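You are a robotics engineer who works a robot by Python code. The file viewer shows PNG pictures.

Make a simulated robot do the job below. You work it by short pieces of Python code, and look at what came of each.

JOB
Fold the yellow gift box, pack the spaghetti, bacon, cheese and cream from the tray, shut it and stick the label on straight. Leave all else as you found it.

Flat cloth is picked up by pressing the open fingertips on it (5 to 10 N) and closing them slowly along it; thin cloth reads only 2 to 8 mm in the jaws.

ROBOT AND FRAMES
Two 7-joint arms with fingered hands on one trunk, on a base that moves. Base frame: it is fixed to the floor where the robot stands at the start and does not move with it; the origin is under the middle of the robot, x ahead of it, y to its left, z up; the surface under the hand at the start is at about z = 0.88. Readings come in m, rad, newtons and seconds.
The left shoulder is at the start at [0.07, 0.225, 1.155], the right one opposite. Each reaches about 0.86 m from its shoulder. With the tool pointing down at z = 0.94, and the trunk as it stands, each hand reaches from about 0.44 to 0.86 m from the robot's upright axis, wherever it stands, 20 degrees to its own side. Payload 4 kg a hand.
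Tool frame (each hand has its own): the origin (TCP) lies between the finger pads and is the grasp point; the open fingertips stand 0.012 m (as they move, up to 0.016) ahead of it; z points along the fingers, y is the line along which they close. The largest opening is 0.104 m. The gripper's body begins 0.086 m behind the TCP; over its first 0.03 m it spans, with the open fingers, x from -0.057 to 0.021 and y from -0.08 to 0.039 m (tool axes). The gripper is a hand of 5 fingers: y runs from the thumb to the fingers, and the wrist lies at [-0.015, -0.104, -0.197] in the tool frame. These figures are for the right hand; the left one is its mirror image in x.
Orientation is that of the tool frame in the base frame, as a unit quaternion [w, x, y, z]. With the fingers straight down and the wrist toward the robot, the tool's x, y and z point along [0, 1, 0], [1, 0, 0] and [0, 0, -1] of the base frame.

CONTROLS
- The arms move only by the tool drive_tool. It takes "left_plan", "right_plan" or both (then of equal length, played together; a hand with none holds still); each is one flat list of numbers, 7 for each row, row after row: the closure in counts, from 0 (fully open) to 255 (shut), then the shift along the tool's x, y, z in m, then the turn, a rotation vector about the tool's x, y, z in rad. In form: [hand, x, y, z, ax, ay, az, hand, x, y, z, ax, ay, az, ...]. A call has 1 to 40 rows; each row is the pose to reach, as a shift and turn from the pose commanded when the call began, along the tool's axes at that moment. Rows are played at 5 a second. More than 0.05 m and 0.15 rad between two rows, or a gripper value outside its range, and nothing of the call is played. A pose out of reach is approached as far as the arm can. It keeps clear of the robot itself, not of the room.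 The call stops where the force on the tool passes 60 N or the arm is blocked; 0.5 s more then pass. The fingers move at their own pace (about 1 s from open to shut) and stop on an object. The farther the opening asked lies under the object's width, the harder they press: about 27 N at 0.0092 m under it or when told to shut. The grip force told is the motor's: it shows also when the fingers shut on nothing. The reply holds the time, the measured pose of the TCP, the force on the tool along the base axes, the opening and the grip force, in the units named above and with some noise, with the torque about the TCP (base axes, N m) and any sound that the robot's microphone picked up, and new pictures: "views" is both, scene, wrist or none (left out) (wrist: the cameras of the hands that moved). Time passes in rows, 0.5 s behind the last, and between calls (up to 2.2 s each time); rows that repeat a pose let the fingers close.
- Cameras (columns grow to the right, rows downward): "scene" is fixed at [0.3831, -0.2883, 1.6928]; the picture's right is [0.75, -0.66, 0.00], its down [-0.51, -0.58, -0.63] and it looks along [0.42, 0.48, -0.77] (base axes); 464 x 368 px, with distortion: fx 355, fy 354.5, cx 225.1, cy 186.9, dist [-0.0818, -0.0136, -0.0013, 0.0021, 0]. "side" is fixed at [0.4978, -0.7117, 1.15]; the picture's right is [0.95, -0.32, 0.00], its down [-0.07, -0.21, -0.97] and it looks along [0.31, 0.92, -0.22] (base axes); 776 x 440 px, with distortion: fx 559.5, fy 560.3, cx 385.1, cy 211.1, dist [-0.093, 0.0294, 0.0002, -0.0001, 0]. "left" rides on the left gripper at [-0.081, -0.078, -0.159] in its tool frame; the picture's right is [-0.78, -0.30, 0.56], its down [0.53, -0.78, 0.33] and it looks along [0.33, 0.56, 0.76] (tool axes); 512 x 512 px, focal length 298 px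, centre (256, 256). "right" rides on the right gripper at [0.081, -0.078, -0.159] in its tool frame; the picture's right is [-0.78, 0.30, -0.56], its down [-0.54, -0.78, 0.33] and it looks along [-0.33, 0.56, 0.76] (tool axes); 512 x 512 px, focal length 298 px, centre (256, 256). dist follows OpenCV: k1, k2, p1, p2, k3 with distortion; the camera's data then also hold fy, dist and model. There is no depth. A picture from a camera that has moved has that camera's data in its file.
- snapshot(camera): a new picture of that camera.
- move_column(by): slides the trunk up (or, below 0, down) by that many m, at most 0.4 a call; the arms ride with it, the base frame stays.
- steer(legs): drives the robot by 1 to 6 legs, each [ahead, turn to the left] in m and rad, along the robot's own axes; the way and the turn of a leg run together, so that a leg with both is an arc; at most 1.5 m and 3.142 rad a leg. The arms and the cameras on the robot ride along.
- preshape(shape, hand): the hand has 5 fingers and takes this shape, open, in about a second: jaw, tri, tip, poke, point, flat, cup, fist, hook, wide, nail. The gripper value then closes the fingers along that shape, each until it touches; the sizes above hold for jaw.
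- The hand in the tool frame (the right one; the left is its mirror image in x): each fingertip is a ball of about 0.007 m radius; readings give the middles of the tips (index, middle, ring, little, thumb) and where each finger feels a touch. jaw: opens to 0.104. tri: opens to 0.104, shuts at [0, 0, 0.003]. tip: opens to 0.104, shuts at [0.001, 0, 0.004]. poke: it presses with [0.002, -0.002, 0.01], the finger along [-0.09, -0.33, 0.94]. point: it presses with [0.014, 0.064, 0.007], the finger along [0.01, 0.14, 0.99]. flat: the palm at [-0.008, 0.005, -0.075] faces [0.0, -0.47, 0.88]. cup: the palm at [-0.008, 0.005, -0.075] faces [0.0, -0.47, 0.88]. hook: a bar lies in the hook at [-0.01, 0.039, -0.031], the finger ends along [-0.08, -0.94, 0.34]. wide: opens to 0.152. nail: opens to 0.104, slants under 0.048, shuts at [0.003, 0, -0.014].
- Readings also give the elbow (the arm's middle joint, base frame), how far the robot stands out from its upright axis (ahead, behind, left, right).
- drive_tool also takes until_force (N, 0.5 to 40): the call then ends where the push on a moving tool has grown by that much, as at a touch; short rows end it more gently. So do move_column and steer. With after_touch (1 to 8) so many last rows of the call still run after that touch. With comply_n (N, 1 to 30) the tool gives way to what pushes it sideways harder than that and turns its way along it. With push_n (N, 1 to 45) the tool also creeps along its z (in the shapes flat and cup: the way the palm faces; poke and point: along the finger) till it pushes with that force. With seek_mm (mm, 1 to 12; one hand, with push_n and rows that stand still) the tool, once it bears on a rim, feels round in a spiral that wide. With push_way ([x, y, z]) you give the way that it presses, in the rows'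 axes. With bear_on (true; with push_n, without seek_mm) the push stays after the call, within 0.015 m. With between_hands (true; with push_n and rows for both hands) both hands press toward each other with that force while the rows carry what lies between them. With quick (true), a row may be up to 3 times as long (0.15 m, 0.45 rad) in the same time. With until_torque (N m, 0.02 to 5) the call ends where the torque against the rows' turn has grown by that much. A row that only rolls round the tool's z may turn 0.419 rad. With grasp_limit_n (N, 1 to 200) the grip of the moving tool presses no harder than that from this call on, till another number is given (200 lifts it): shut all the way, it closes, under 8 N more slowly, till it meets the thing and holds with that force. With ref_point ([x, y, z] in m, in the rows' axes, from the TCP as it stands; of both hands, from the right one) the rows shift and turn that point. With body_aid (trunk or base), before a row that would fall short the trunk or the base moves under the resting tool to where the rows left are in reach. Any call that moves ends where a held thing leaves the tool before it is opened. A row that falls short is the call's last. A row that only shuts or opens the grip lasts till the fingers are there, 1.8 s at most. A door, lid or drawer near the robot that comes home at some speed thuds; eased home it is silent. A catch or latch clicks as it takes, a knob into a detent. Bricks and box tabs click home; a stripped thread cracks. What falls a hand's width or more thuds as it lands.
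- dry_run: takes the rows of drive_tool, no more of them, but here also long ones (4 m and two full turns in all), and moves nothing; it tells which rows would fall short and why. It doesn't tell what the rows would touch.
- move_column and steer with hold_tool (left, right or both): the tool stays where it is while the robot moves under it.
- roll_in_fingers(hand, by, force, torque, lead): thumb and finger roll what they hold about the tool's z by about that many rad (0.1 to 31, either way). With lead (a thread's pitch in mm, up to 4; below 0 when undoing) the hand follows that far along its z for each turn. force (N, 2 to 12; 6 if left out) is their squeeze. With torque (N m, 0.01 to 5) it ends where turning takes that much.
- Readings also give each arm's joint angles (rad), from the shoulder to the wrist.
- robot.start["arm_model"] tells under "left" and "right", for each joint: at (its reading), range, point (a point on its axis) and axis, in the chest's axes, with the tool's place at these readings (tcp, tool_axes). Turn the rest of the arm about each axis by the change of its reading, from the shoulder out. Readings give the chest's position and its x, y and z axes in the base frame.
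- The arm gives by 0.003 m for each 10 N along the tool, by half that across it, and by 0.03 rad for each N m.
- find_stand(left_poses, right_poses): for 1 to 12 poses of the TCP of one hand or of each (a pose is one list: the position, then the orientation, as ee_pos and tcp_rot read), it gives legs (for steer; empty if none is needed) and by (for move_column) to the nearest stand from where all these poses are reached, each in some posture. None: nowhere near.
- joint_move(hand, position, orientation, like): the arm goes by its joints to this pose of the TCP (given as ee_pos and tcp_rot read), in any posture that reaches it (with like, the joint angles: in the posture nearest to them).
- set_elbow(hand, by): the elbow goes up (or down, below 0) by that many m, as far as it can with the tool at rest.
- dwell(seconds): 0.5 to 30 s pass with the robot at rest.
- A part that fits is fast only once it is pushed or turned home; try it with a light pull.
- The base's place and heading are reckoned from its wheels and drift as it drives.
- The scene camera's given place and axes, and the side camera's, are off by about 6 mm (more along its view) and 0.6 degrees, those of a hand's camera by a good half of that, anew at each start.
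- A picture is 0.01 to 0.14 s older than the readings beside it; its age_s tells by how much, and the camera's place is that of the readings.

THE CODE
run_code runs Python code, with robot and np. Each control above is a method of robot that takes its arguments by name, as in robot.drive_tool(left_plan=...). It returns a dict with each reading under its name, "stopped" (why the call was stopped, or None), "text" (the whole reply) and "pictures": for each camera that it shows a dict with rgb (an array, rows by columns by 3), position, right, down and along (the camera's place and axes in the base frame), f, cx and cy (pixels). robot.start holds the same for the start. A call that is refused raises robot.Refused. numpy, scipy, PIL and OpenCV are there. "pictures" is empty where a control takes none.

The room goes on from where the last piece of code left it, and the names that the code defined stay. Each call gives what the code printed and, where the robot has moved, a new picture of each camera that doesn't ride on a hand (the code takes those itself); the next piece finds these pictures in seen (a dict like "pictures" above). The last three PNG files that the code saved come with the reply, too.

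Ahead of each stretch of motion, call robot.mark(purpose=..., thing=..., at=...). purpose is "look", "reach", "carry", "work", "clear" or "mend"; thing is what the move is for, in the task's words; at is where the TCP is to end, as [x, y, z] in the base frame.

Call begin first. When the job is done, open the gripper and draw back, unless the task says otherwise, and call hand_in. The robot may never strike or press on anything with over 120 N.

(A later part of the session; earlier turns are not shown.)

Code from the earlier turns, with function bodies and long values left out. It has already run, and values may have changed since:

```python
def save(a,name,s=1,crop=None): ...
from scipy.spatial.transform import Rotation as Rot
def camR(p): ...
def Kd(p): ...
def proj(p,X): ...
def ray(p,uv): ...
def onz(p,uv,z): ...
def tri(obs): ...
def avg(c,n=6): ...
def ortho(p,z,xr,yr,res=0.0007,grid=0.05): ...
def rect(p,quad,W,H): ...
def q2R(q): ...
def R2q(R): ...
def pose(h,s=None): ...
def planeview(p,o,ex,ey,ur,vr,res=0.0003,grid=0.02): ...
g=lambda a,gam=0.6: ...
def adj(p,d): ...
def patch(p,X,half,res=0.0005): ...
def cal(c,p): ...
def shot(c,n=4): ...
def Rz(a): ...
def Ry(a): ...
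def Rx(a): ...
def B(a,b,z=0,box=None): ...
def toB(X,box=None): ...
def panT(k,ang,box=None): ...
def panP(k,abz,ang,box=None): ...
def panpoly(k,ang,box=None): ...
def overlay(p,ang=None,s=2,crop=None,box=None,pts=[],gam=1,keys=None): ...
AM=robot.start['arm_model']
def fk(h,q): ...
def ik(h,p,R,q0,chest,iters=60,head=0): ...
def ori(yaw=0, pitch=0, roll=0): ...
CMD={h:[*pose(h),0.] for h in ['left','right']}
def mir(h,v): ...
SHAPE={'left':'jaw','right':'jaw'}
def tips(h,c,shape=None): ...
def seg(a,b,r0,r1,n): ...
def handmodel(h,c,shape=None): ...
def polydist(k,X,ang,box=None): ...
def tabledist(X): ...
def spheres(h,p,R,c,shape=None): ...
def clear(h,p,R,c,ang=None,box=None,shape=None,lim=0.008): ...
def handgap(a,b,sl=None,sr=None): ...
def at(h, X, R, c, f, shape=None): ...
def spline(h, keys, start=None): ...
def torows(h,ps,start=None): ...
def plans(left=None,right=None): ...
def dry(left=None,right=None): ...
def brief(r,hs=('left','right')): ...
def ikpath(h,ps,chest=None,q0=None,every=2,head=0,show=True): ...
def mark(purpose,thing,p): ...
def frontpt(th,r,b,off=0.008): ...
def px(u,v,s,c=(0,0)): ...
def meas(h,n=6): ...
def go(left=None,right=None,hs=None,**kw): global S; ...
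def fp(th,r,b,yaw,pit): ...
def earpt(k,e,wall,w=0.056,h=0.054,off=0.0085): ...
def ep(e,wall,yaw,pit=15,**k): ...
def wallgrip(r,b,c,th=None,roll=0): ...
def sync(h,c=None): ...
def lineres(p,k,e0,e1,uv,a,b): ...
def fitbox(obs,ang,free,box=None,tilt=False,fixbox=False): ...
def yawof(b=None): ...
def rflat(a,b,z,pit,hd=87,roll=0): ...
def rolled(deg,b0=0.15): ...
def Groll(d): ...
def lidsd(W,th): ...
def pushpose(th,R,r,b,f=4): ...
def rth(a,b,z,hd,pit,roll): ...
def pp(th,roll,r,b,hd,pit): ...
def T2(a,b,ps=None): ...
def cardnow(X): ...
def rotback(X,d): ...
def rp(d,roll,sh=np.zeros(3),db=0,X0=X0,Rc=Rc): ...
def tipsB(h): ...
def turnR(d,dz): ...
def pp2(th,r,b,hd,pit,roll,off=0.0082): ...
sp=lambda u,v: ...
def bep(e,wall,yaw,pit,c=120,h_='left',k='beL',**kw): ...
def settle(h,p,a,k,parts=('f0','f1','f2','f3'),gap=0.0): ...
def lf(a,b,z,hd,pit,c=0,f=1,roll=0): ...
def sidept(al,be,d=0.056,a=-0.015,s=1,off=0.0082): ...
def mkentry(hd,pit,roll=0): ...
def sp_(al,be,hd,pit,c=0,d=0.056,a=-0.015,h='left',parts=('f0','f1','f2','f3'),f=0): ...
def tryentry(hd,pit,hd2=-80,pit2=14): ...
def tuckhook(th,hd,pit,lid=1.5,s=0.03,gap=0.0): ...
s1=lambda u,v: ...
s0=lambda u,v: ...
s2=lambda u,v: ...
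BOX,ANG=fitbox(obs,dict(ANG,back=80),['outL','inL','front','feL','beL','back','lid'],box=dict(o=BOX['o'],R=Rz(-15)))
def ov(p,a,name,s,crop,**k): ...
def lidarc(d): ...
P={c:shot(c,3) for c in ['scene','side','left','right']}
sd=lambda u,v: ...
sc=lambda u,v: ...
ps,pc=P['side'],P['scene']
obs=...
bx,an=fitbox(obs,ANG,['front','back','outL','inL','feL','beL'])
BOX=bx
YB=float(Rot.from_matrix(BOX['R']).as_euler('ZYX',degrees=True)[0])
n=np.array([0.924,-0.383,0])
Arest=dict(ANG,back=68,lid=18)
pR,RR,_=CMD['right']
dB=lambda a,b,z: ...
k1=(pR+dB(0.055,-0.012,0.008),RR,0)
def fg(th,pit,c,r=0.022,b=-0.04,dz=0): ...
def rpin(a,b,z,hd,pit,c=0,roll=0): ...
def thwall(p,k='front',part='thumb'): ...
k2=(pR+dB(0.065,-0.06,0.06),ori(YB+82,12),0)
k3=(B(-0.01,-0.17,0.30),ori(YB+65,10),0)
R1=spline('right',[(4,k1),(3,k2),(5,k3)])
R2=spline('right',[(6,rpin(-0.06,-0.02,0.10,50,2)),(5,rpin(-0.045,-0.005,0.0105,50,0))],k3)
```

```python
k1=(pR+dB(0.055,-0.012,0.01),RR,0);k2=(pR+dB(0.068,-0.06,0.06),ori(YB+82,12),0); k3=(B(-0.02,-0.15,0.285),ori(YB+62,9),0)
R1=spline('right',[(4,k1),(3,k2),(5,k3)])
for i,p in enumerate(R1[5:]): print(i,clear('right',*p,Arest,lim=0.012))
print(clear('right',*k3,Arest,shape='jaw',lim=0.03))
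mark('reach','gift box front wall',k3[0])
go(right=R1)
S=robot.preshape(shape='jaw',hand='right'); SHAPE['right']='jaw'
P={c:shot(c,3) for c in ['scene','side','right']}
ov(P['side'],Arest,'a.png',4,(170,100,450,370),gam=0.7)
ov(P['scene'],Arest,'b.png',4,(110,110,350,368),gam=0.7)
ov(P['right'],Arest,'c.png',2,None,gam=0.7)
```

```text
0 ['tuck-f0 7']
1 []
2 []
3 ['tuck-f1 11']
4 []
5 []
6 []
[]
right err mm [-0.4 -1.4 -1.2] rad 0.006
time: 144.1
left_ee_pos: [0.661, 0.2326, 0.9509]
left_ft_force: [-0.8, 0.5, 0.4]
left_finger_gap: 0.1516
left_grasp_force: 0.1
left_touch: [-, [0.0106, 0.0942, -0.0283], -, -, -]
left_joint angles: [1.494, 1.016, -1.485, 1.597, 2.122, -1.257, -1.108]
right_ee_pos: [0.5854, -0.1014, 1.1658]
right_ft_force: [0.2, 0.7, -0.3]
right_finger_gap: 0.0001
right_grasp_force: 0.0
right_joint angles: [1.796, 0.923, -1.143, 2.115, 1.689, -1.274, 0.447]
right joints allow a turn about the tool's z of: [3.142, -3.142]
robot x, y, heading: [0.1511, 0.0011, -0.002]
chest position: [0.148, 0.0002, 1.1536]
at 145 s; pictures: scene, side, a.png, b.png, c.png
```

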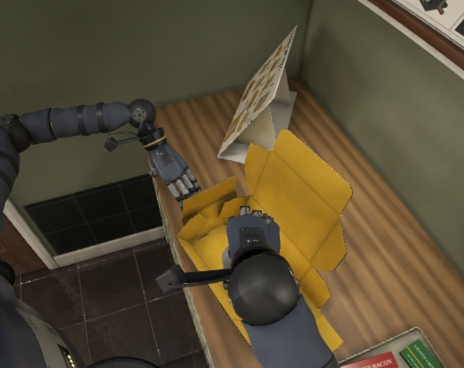

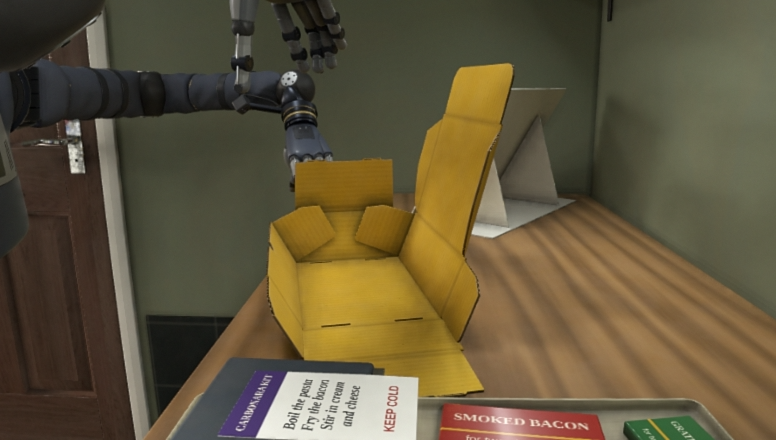

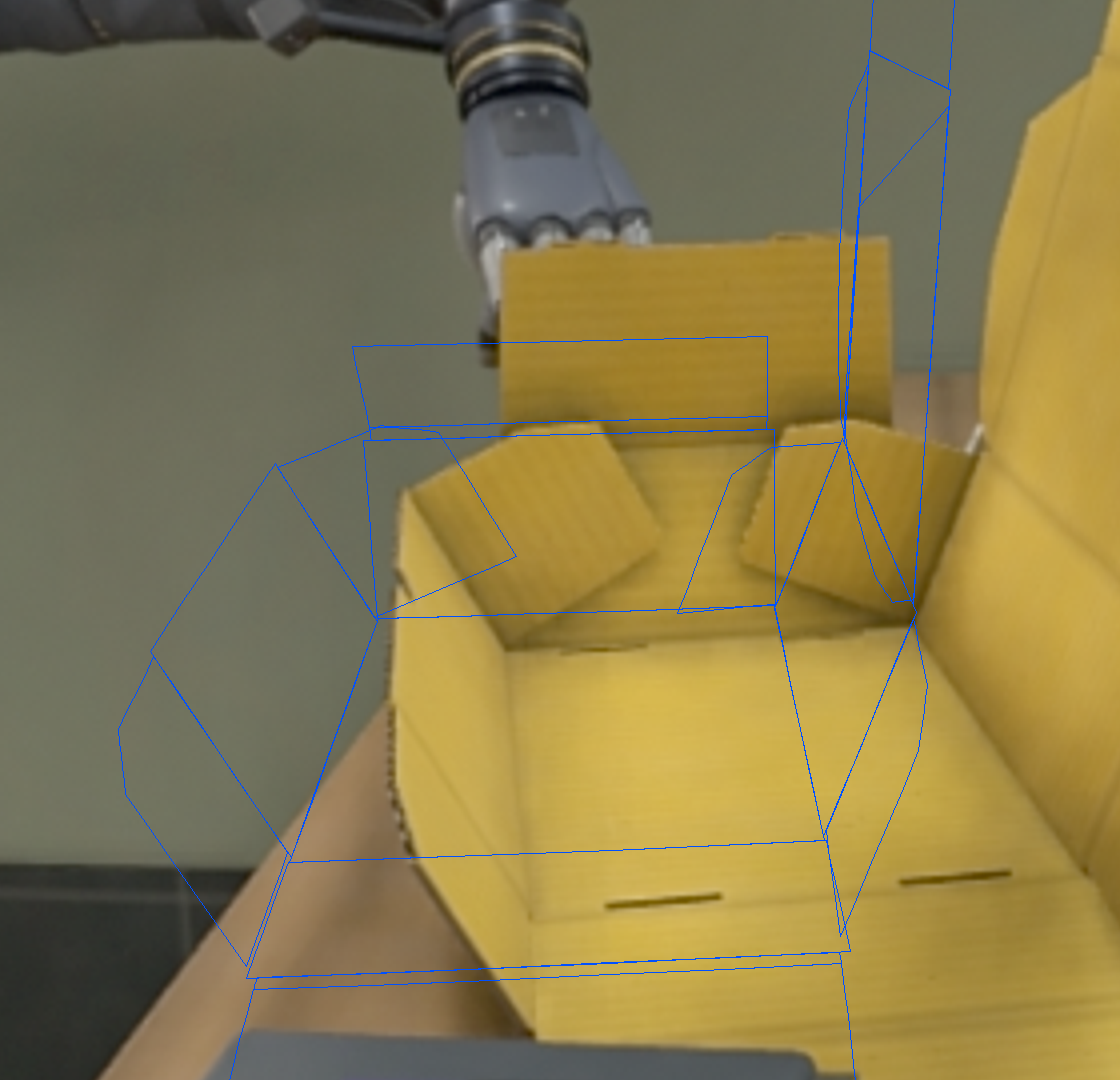

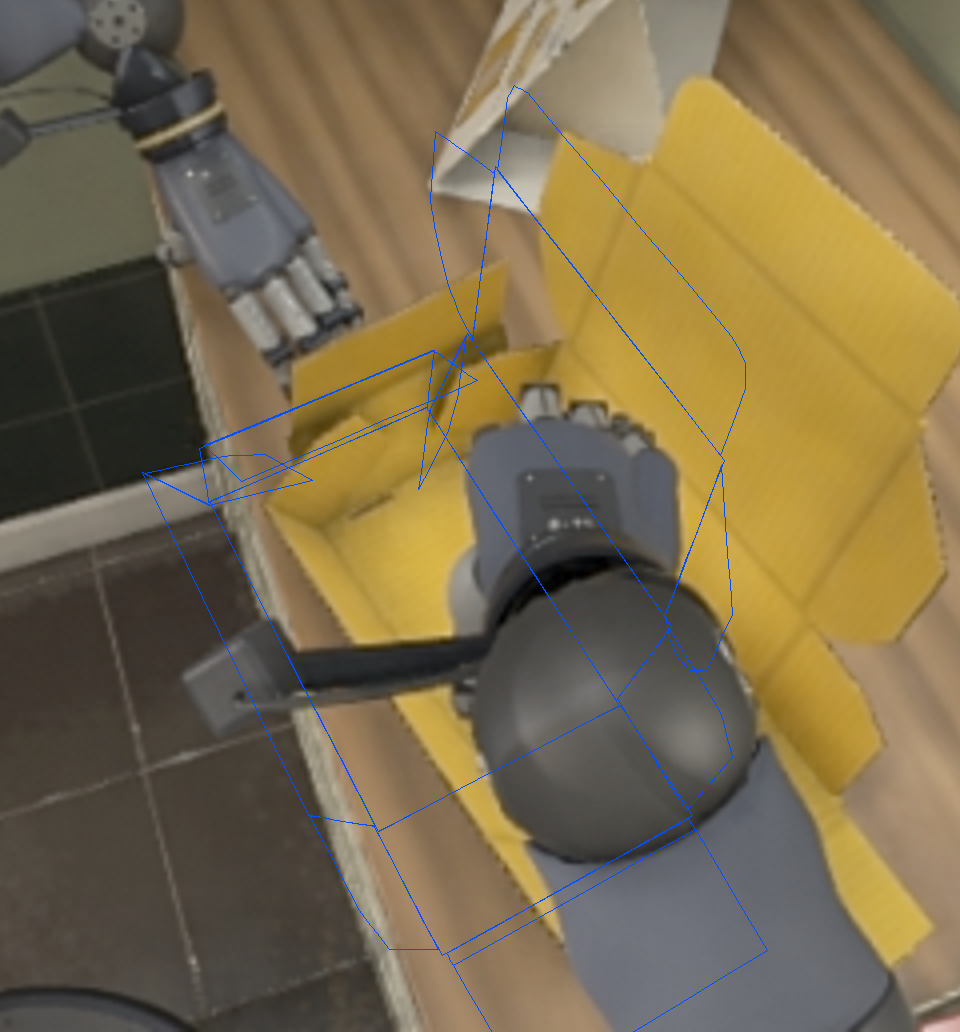

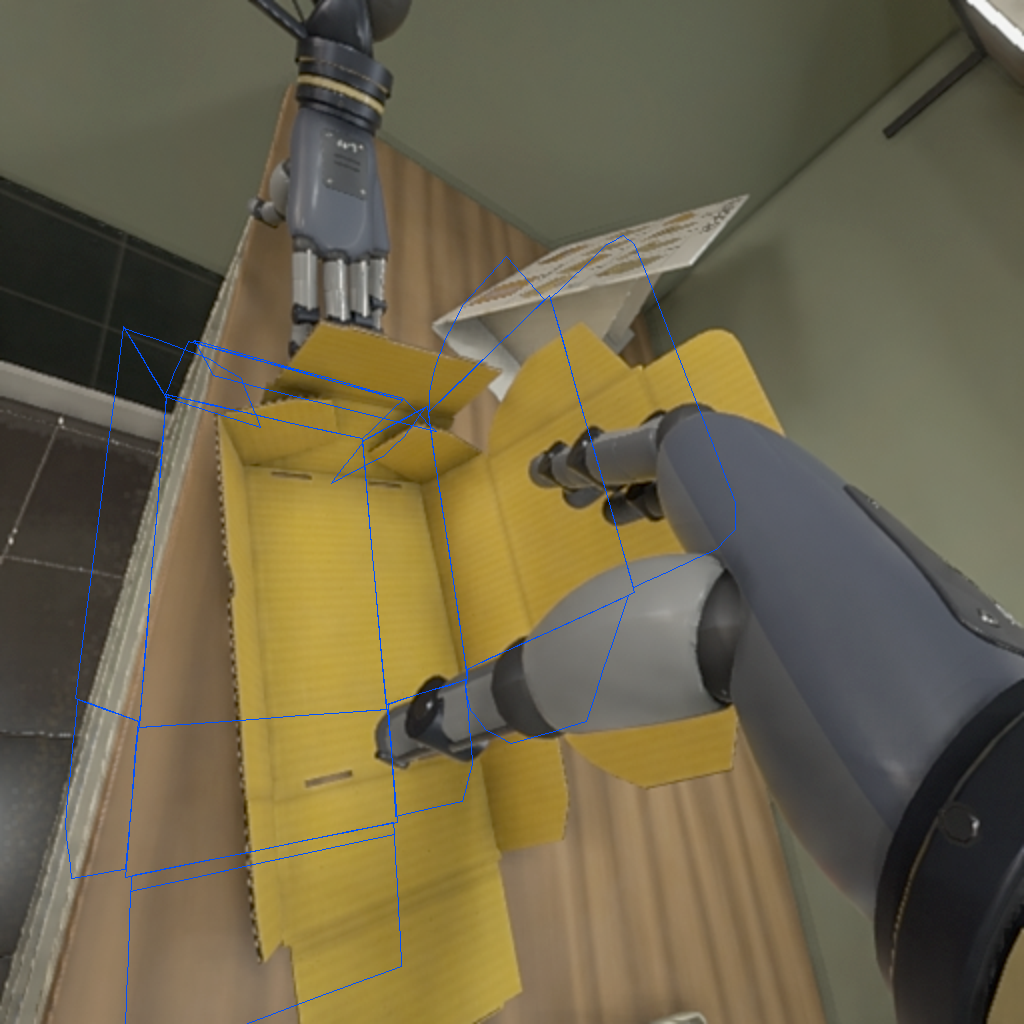

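```python
sd=lambda u,v:px(u,v,4,(170,100)); sc=lambda u,v:px(u,v,4,(110,110)); rc=lambda u,v:px(u,v,2,(0,0))
pcold=pc
ps,pc,pr=P['side'],P['scene'],P['right']
obs=[(ps,'feL',(-0.0835,0.199),sd(662,530)),(ps,'feL',(-0.1415,0.199),sd(597,423)),(ps,'beL',(0.0835,0.199),sd(741,558)),(ps,'beL',(0.1415,0.199),sd(785,428)),
(ps,'inL',(-0.076,0.286),sd(503,250)),(ps,'inL',(0.076,0.286),sd(888,237)),(ps,'front',(-0.1585,0.1212),sd(402,490)),(ps,'back',(0.1585,0.1212),sd(977,455)),
(ps,'base',(-0.043,-0.1187),sd(663,901)),(ps,'base',(0.043,-0.1187),sd(955,878)),(ps,'base',(-0.043,0.1187),sd(603,650)),
(pc,'inL',(-0.076,0.286),sc(293,367)),(pc,'inL',(0.076,0.286),sc(507,260)),(pc,'front',(-0.1585,0.1212),sc(268,507)),(pc,'inR',(0.076,-0.286),sc(934,928)),(pc,'lid',(0.3155,-0.114),sc(922,415)),(pc,'lid',(0.3155,0.114),sc(648,160)),
(pc,'outL',(-0.082,0.2028),sc(289,447)),(pc,'outL',(0.082,0.2028),sc(505,333)),(pc,'dfR',(0.2865,-0.183),sc(947,570)),
(pr,'base',(-0.043,-0.1187),rc(329,778)),(pr,'base',(-0.043,0.1187),rc(291,475)),(pr,'inR',(0.076,-0.286),rc(522,990)),(pr,'outL',(-0.082,0.2028),rc(262,400))]
b0=dict(o=BOX['o']+[0.06,-0.05,0],R=Rz(-6))
bx,an=fitbox(obs,dict(Arest,back=58,outL=70,feL=85,beL=85),['front','back','lid','outL','inL','feL','beL','dfR'],box=b0)
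BOX=bx; YB=float(Rot.from_matrix(BOX['R']).as_euler('ZYX',degrees=True)[0]); ANG.update(an)
ov(P['side'],ANG,'a.png',3,(200,50,600,400),gam=0.7)
ov(P['right'],ANG,'b.png',2,None,gam=0.7)
save(np.hstack([pcold['rgb'][10:200,200:320],pc['rgb'][10:200,200:320]]),'c.png',5)
print(tipsB('left'))
```

```text
o [0.6914, -0.0167, 0.882] zyx [-7.7, 0.0, 0.0] {'front': 62.3, 'back': 70.4, 'lid': 2.2, 'outL': 77.5, 'inL': -10.6, 'feL': 74.8, 'beL': 61.9, 'dfR': 29.0} res [0.2, 3.4, -1.6, -0.7, -0.3, -0.3, 0.0, -1.1, -1.3, -1.8, 0.4, -1.7, -0.2, 0.1, -0.7, -1.0, 1.0, 0.4, 0.6, 0.1, -0.3, 0.3, 0.4, 0.2, 1.2, -0.3, -1.5, -0.5, 0.9, -0.3, 1.5, 3.1, -0.0, -0.1, 1.3, 0.6, 1.7, 0.6, -0.0, 0.1, -0.7, -0.1, -1.4, 0.4, -0.2, -1.0, 2.1, -3.5]
[[-0.061  0.161  0.085]
 [-0.044  0.162  0.084]
 [-0.028  0.162  0.088]
 [-0.01   0.171  0.109]
 [-0.073  0.327  0.082]]
at 145 s; pictures: a.png, b.png, c.png
```

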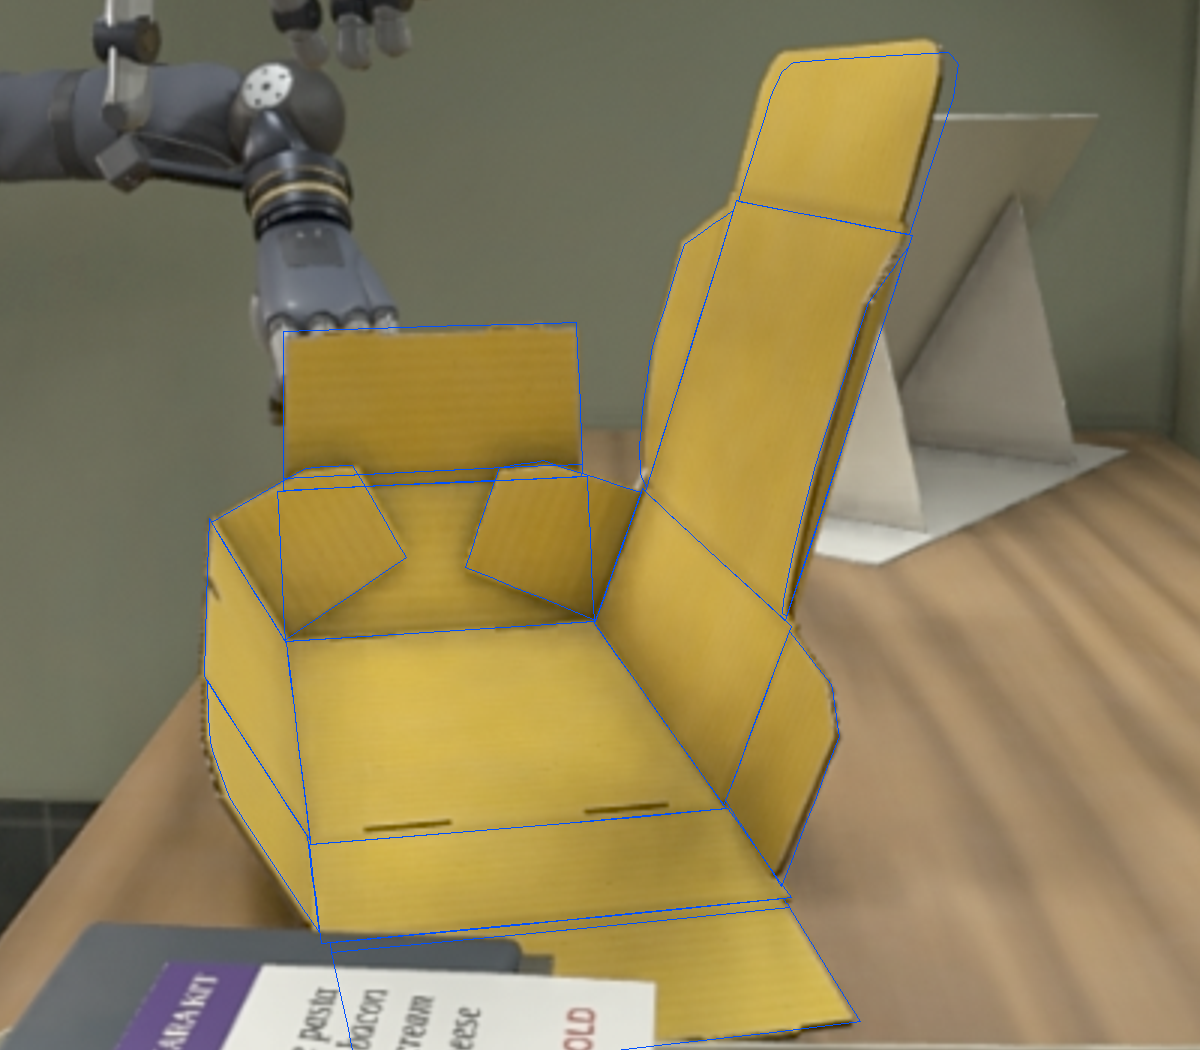

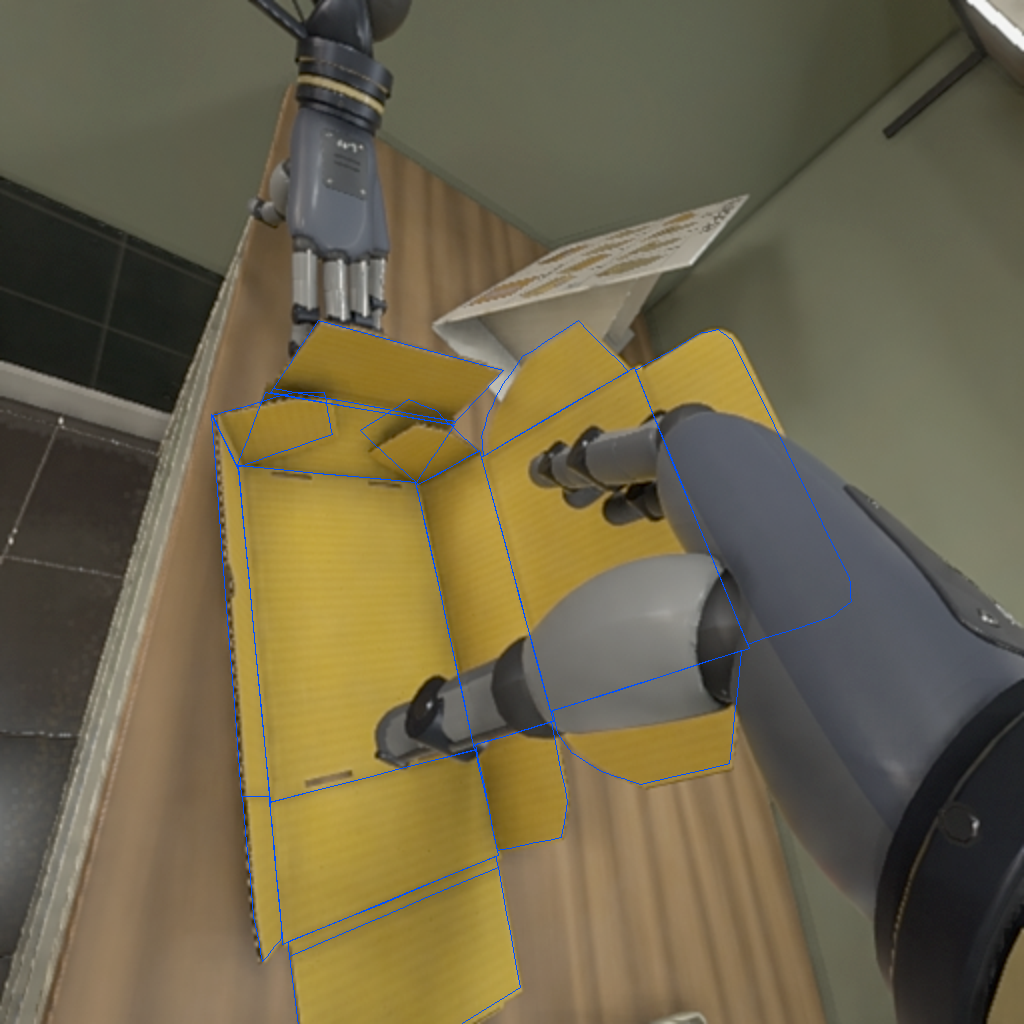

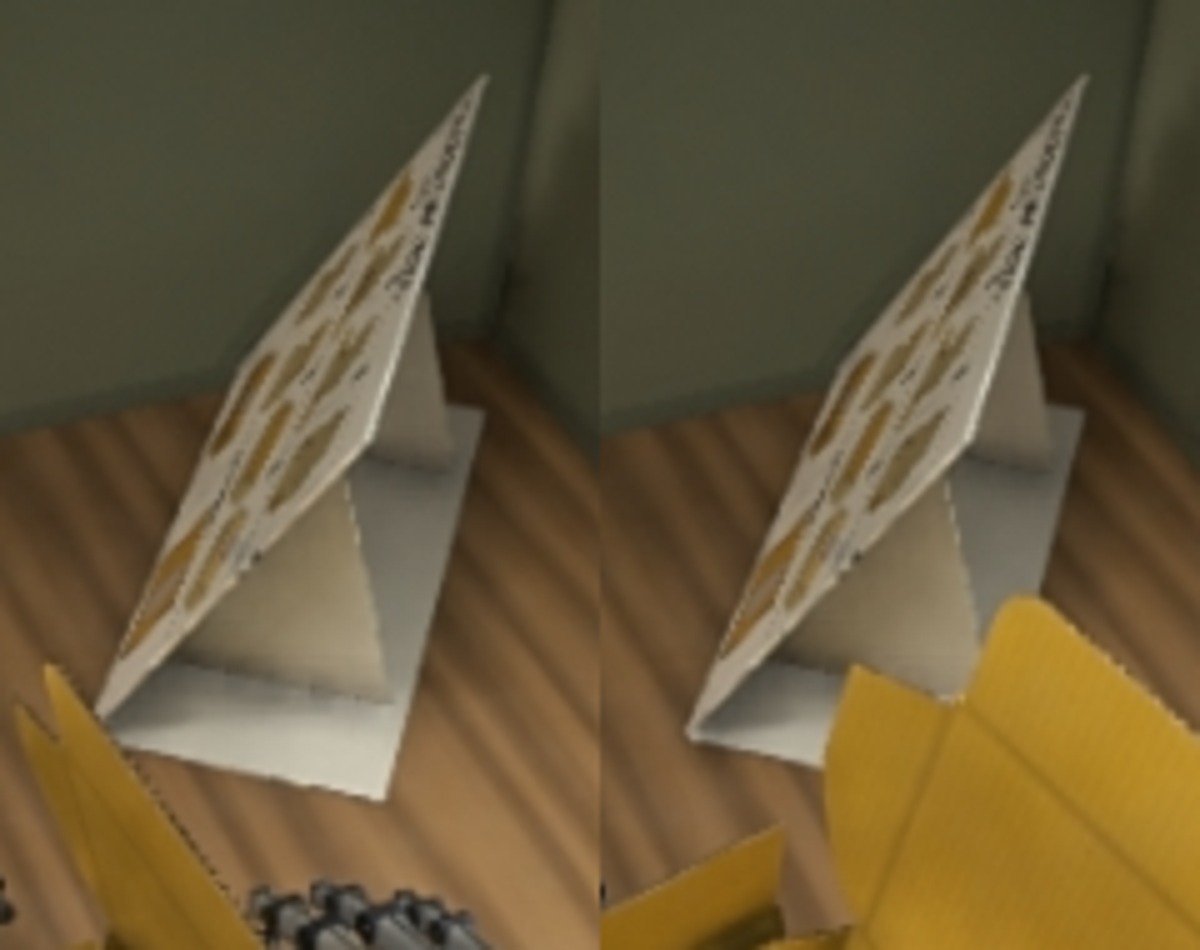

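```python
ANG.update(strL=7,inL=6.5,feL=80,beL=82,tuck=3); Arest=dict(ANG)
for hd in (25,35):
  for a in (-0.036,-0.028):
    for c,pit in ((0,-3),(70,-5),(130,-7)):
        p=rpin(a,-0.02,0.0105,hd,pit,c); print(hd,a,c,thwall(p),np.round(toB(p[0]+p[1]@tips('right',c,'jaw')[4]),3),clear('right',*p,dict(Arest,front=90 if c>100 else 62),shape='jaw',lim=0.004))
q=ikpath('right',spline('right',[(6,rpin(-0.04,-0.03,0.10,32,2)),(5,rpin(-0.032,-0.02,0.0105,30,-3)),(5,rpin(-0.032,-0.02,0.0105,30,-7,130))]))
for al,be in ((70,12),(90,15),(90,40),(90,65),(86,80),(80,95),(78,110),(80,130),(85,150),(90,175)):
    p,a_=sp_(al,be,-82,3,0,0.052,-0.022); print(al,be,np.round(toB(p[0]+p[1]@tips('left',0)[0]),3),clear('left',*p,a_,lim=0.005),handgap(p,rpin(-0.032,-0.02,0.0105,30,-7,130)),clear('right',*rpin(-0.032,-0.02,0.0105,30,-7,130),dict(a_,front=90),lim=0.012))
```

```text
25 -0.036 0 (np.float64(55.0), 'thumb', [-0.135, -0.052, 0.07]) [-0.147 -0.06   0.019] ['base-f1 2', 'front-thumb 4']
25 -0.036 70 (np.float64(70.5), 'thumb', [-0.118, -0.044, 0.079]) [-0.122 -0.048  0.02 ] ['base-f1 2', 'front-thumb -6']
25 -0.036 130 (np.float64(84.5), 'thumb', [-0.099, -0.035, 0.084]) [-0.099 -0.037  0.02 ] ['base-f1 2']
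25 -0.028 0 (np.float64(66.0), 'thumb', [-0.124, -0.051, 0.076]) [-0.139 -0.06   0.019] ['base-f1 2', 'front-thumb -2']
25 -0.028 70 (np.float64(78.5), 'thumb', [-0.106, -0.042, 0.085]) [-0.114 -0.048  0.02 ] ['base-f1 2', 'front-thumb -10']
25 -0.028 130 (np.float64(91.0), 'thumb', [-0.091, -0.035, 0.084]) [-0.091 -0.037  0.02 ] ['base-f1 2', 'front-thumb -1']
35 -0.036 0 (np.float64(64.5), 'thumb', [-0.125, -0.067, 0.076]) [-0.139 -0.079  0.019] ['base-f1 2', 'front-thumb -2']
35 -0.036 70 (np.float64(75.5), 'thumb', [-0.109, -0.055, 0.085]) [-0.115 -0.062  0.02 ] ['base-f1 2', 'front-thumb -9']
35 -0.036 130 (np.float64(87.5), 'thumb', [-0.096, -0.046, 0.084]) [-0.095 -0.048  0.02 ] ['base-f1 2', 'front-thumb 3']
35 -0.028 0 (np.float64(72.5), 'thumb', [-0.114, -0.064, 0.082]) [-0.131 -0.079  0.019] ['base-f1 2', 'front-thumb -9']
35 -0.028 70 (np.float64(83.0), 'thumb', [-0.101, -0.055, 0.085]) [-0.107 -0.062  0.02 ] ['base-f1 2', 'front-thumb -9']
35 -0.028 130 (np.float64(96.0), 'thumb', [-0.087, -0.048, 0.02]) [-0.087 -0.048  0.02 ] ['base-f1 2', 'front-thumb -4']
0 [ 1.78  0.92 -1.18  2.16  1.61 -1.26  0.54] e0 a0 elb [ 0.43 -0.48  1.21]
2 [ 1.74  0.86 -1.32  2.27  1.35 -1.27  0.87] e0 a0 elb [ 0.44 -0.46  1.2 ]
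4 [ 1.66  0.75 -1.48  2.31  1.08 -1.33  1.17] e0 a0 elb [ 0.47 -0.43  1.18]
6 [ 1.57  0.69 -1.56  2.28  0.95 -1.34  1.25] e0 a0 elb [ 0.48 -0.42  1.15]
8 [ 1.49  0.66 -1.61  2.24  0.87 -1.32  1.27] e0 a0 elb [ 0.49 -0.41  1.13]
10 [ 1.44  0.63 -1.62  2.18  0.86 -1.32  1.25] e0 a0 elb [ 0.49 -0.4   1.12]
12 [ 1.45  0.6  -1.6   2.12  0.91 -1.32  1.21] e0 a0 elb [ 0.5  -0.39  1.12]
14 [ 1.45  0.57 -1.59  2.05  0.96 -1.31  1.16] e0 a0 elb [ 0.5  -0.39  1.12]
15 [ 1.45  0.56 -1.58  2.03  0.97 -1.32  1.15] e0 a0 elb [ 0.5  -0.38  1.12]
70 12 [-0.022  0.169  0.131] ['inL-f0 0'] (np.float64(0.157), 'f0', 'palm') ['base-f1 2', 'front-thumb 1', 'table-f1 4']
90 15 [-0.022  0.118  0.137] ['inL-f0 0'] (np.float64(0.111), 'f0', 'palm') ['base-f1 2', 'front-thumb 1', 'table-f1 4']
90 40 [-0.022  0.095  0.13 ] ['inL-f0 0'] (np.float64(0.087), 'f0', 'palm') ['base-f1 2', 'front-thumb 1', 'table-f1 4']
90 65 [-0.022  0.078  0.114] ['inL-f1 -0'] (np.float64(0.066), 'f0', 'palm') ['base-f1 2', 'front-thumb 1', 'table-f1 4']
86 80 [-0.022  0.078  0.105] ['inL-f1 -0'] (np.float64(0.064), 'f0', 'palm') ['base-f1 2', 'front-thumb 1', 'table-f1 4']
80 95 [-0.022  0.083  0.097] ['inL-f1 -0'] (np.float64(0.069), 'f0', 'palm') ['base-f1 2', 'front-thumb 1', 'table-f1 4']
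78 110 [-0.022  0.083  0.085] ['inL-f1 -0'] (np.float64(0.068), 'f0', 'f0') ['base-f1 2', 'front-thumb 1', 'table-f1 4']
80 130 [-0.022  0.082  0.064] ['inL-f1 -0'] (np.float64(0.063), 'f0', 'f0') ['base-f1 2', 'front-thumb 1', 'table-f1 4']
85 150 [-0.022  0.085  0.045] ['beL-f3 5', 'strL-f3 -0', 'inL-f3 -0'] (np.float64(0.065), 'f0', 'f0') ['base-f1 2', 'front-thumb 1', 'table-f1 4']
90 175 [-0.022  0.045  0.032] ['feL-palm 3', 'strL-palm 3', 'inL-palm 3'] (np.float64(0.029), 'f0', 'f0') ['base-f1 2', 'front-thumb 1', 'table-f1 4']
at 145 s; pictures: none, as the robot has not moved
```

```python
PIN=(-0.031,-0.02)
R2=spline('right',[(6,rpin(-0.042,-0.03,0.095,31,1)),(4,rpin(-0.035,-0.02,0.018,27,-3)),(2,rpin(-0.033,-0.02,0.004,27,-3))])
R3=[rpin(-0.033+0.002*s,-0.02,0.0035,27,-3-4*s,132*s) for s in np.linspace(0,1,7)[1:]]
p1,_=sp_(68,12,-82,3,0,0.052,-0.022)
sync('left',0)
Lp=[CMD['left']]*11+spline('left',[(3,lf(-0.045,0.18,0.102,-84,3,0,0)),(4,p1)])
for i,p in enumerate(R2): print(i,clear('right',*p,Arest,lim=0.004))
mark('work','gift box front wall',R3[-1][0])
r=go(Lp,R2+R3)
P={c:shot(c,3) for c in ['scene','side','left','right']}
ANG.update(front=90,outL=68)
ov(P['side'],ANG,'a.png',4,(220,110,500,380),gam=0.7)
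ov(P['scene'],ANG,'b.png',4,(130,110,370,368),gam=0.7)
save(np.hstack([overlay(P['left'],ANG,1.5,gam=0.7),overlay(P['right'],ANG,1.5,gam=0.7)]),'c.png')
print(tipsB('left'),tipsB('right'))
```

```text
0 []
1 []
2 []
3 []
4 []
5 []
6 []
7 []
8 []
9 []
10 ['base-f1 1', 'front-thumb 0', 'table-f1 3']
11 ['base-f1 -4', 'front-thumb -3', 'table-f1 -2']
left err mm [-2.   1.3  1.6] rad 0.009
right err mm [-1.3 -0.4  4.8] rad 0.006
time: 149.1
left_ee_pos: [0.6964, 0.2399, 0.9938]
left_ft_force: [0.4, 0.3, -0.6]
left_finger_gap: 0.1516
left_grasp_force: 0.1
left_joint angles: [1.539, 0.941, -1.436, 1.426, 2.155, -1.344, -1.117]
right_ee_pos: [0.6235, -0.0328, 0.8982]
right_ft_force: [-3.1, -1.1, 8.8]
right_finger_gap: 0.0481
right_grasp_force: 0.0
right_touch: [[0.01, 0.0321, 0.0116], [-0.007, 0.0318, 0.012], -, -, -]
right_joint angles: [1.45, 0.548, -1.606, 2.032, 0.941, -1.332, 1.223]
left joints allow a turn about the tool's z of: [1.92, -3.84]
right joints allow a turn about the tool's z of: [2.094, -3.665]
robot x, y, heading: [0.1511, 0.0011, -0.002]
chest position: [0.1473, 0.0008, 1.1572]
[[-0.024  0.174  0.129]
 [-0.006  0.175  0.129]
 [ 0.009  0.176  0.134]
 [ 0.027  0.186  0.154]
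 [-0.043  0.338  0.123]] [[-0.042 -0.006  0.009]
 [-0.033 -0.021  0.009]
 [-0.023 -0.034  0.013]
 [-0.013 -0.047  0.025]
 [-0.096 -0.04   0.017]]
at 149 s; pictures: scene, side, a.png, b.png, c.png
```

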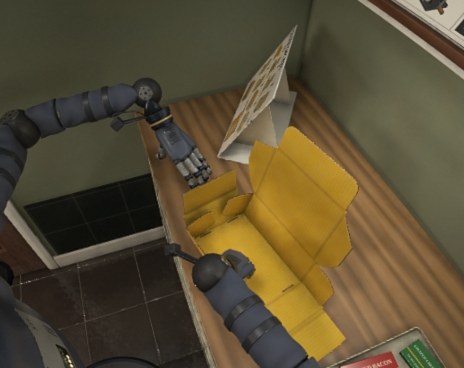

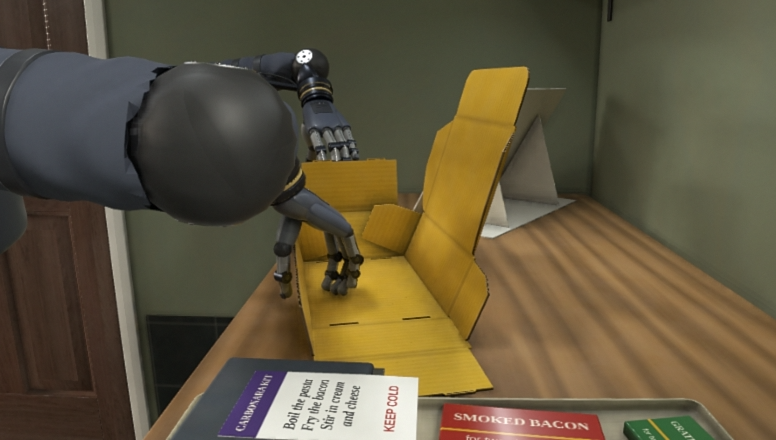

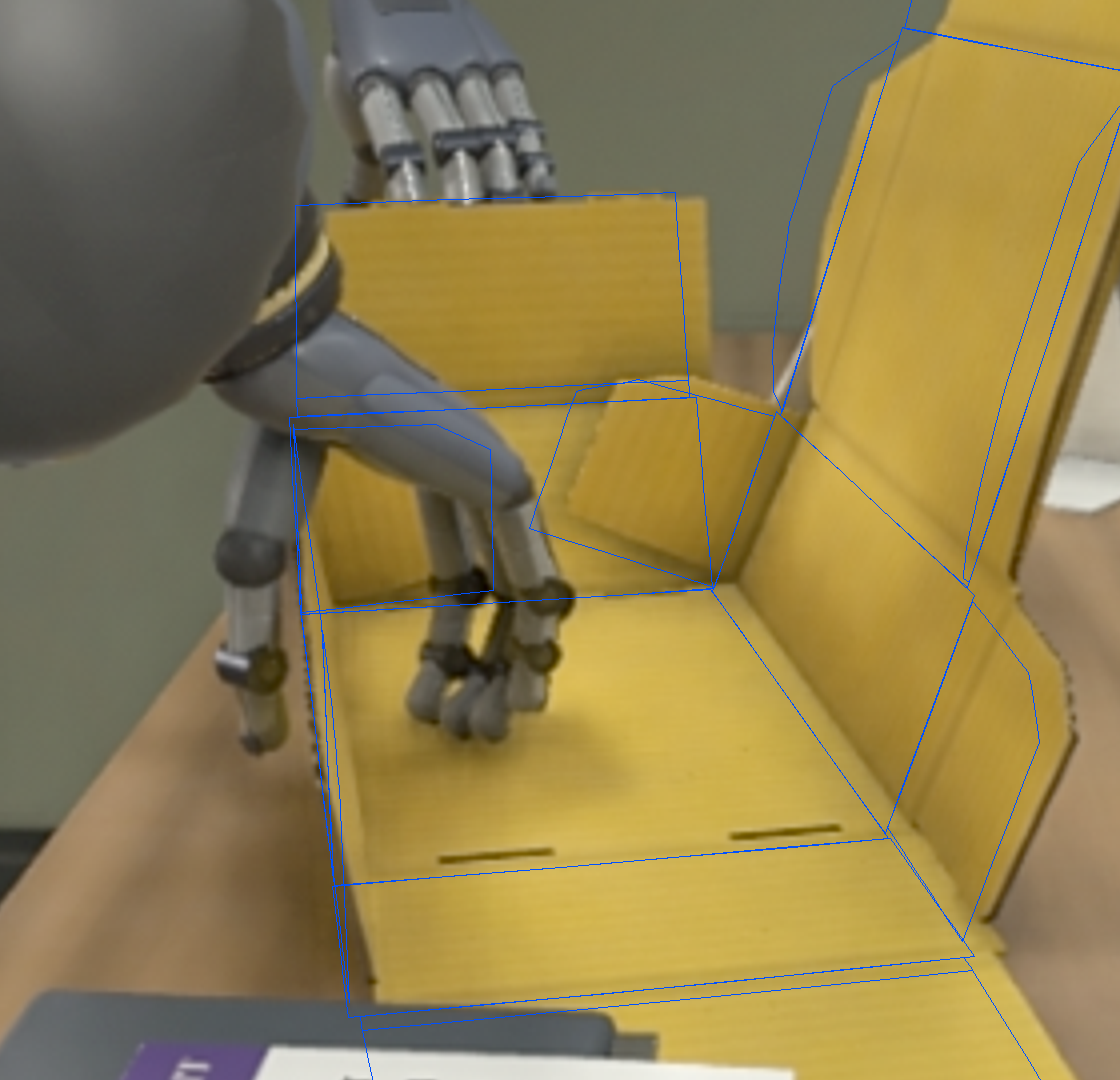

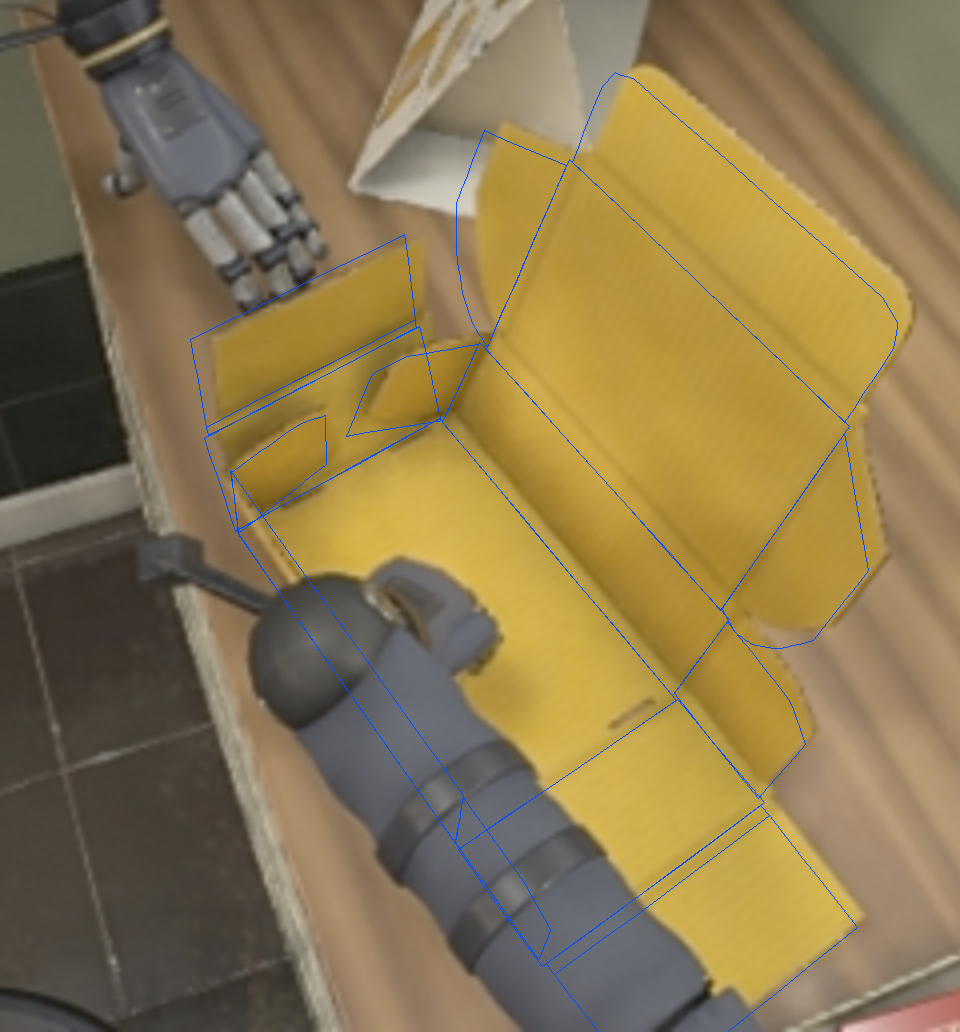

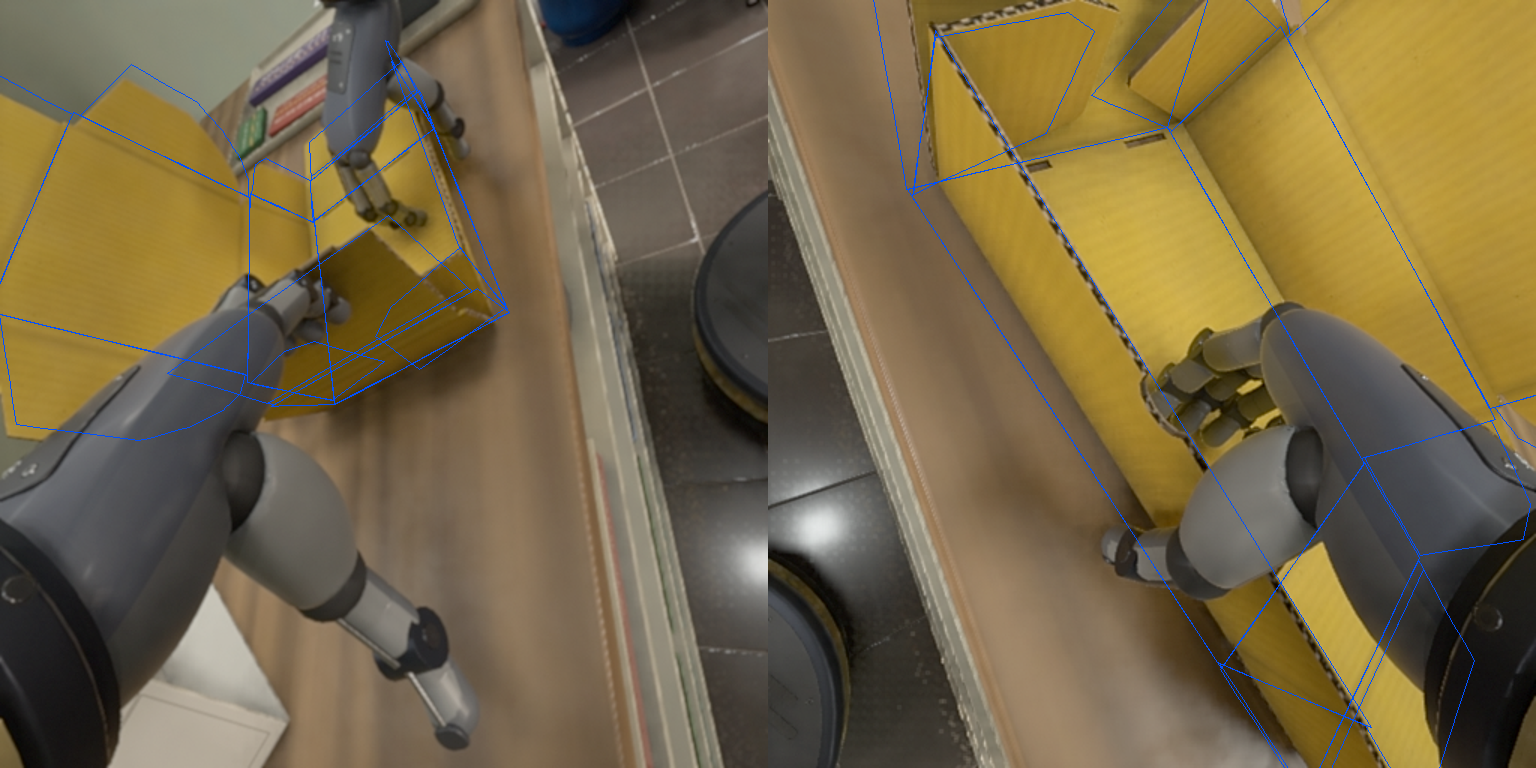

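```python
sd=lambda u,v:px(u,v,4,(220,110)); sc=lambda u,v:px(u,v,4,(130,110)); rc=lambda u,v:px(u-768,v,1.5,(0,0))
ps,pc,pr=P['side'],P['scene'],P['right']
obs=[(ps,'beL',(0.0835,0.199),sd(568,510)),(ps,'beL',(0.1415,0.199),sd(618,380)),
(ps,'inL',(0.076,0.286),sd(706,198)),(ps,'back',(0.1585,0.1212),sd(815,410)),(ps,'base',(0.0815,0.1248),sd(738,584)),(ps,'base',(-0.0815,0.1248),sd(333,606)),
(ps,'base',(-0.043,-0.1187),sd(496,856)),(ps,'base',(0.043,-0.1187),sd(785,832)),(ps,'outR',(0.082,-0.2028),sd(1005,950)),
(pc,'inL',(-0.076,0.286),sc(212,337)),(pc,'inL',(0.076,0.286),sc(425,240)),(pc,'front',(-0.1585,0.1212),sc(237,472)),(pc,'inR',(0.076,-0.286),sc(864,917)),(pc,'lid',(0.3155,0.114),sc(590,152)),(pc,'base',(0.043,-0.1187),sc(632,713)),
(pr,'front',(-0.1585,0.1212),rc(932,27)),(pr,'base',(0.043,0.1187),rc(1146,141)),(pr,'base',(-0.0815,0.1212),rc(937,181)),(pr,'beL',(0.0835,0.199),rc(1130,83)),(pr,'feL',(-0.1415,0.199),rc(1118,10))]
bx,an=fitbox(obs,ANG,['front','back','lid','outL','inL','feL','beL'])
BOX=bx; YB=float(Rot.from_matrix(BOX['R']).as_euler('ZYX',degrees=True)[0]); ANG.update(an); Arest=dict(ANG)
print(tipsB('left'),tipsB('right'))
print(thwall((*pose('right'),132)))
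Xf=toB(CMD['right'][0]+CMD['right'][1]@tips('right',132)[1]); print(Xf)
for hd,pit,c in ((27,-7,160),(27,-10,160),(27,-13,150),(27,-12,170)):
    p=rpin(Xf[0],Xf[1],0.009,hd,pit,c); print(hd,pit,c,thwall(p),np.round(toB(p[0]+p[1]@tips('right',c,'jaw')[4]),3),clear('right',*p,dict(Arest,front=90),lim=0.004))
ov(P['side'],ANG,'a.png',4,(220,110,500,380),gam=0.7)
```

```text
o [0.7023, -0.0168, 0.882] zyx [-8.42, 0.0, 0.0] {'front': 80.4, 'back': 64.2, 'lid': 9.6, 'outL': 62.4, 'inL': 21.9, 'feL': 83.0, 'beL': 84.4} res [0.2, -0.3, 3.1, -0.8, 0.8, 0.6, 2.1, 1.6, 0.7, 0.1, 0.0, 0.6, 0.6, 0.3, 0.6, 0.6, -0.1, -0.1, 0.4, 0.0, 0.5, -1.3, -1.9, -0.9, 0.6, 0.4, -0.0, -0.0, 0.2, 0.7, -0.2, -1.4, -1.7, 0.2, 0.7, 1.7, -2.7, 1.4, -0.8, 0.5]
[[-0.037  0.172  0.129]
 [-0.019  0.173  0.129]
 [-0.004  0.175  0.134]
 [ 0.014  0.185  0.154]
 [-0.058  0.336  0.123]] [[-0.052 -0.009  0.009]
 [-0.043 -0.023  0.009]
 [-0.034 -0.036  0.013]
 [-0.024 -0.049  0.025]
 [-0.106 -0.043  0.017]]
(np.float64(81.0), 'thumb', [-0.105, -0.04, 0.082])
[-0.04157039 -0.02194163  0.0035    ]
27 -7 160 (np.float64(87.5), 'thumb', [-0.097, -0.036, 0.081]) [-0.094 -0.036  0.017] ['base-f1 1', 'front-thumb 3', 'table-f1 3']
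27 -10 160 (np.float64(89.0), 'thumb', [-0.094, -0.034, 0.084]) [-0.093 -0.036  0.02 ] ['base-f1 1', 'front-thumb 1', 'table-f1 3']
27 -13 150 (np.float64(87.5), 'thumb', [-0.093, -0.033, 0.087]) [-0.096 -0.037  0.023] ['base-f1 1', 'front-thumb 2', 'table-f1 3']
27 -12 170 (np.float64(92.0), 'thumb', [-0.089, -0.032, 0.085]) [-0.089 -0.034  0.021] ['base-f1 1', 'front-thumb -2', 'table-f1 3']
at 149 s; pictures: a.png
```

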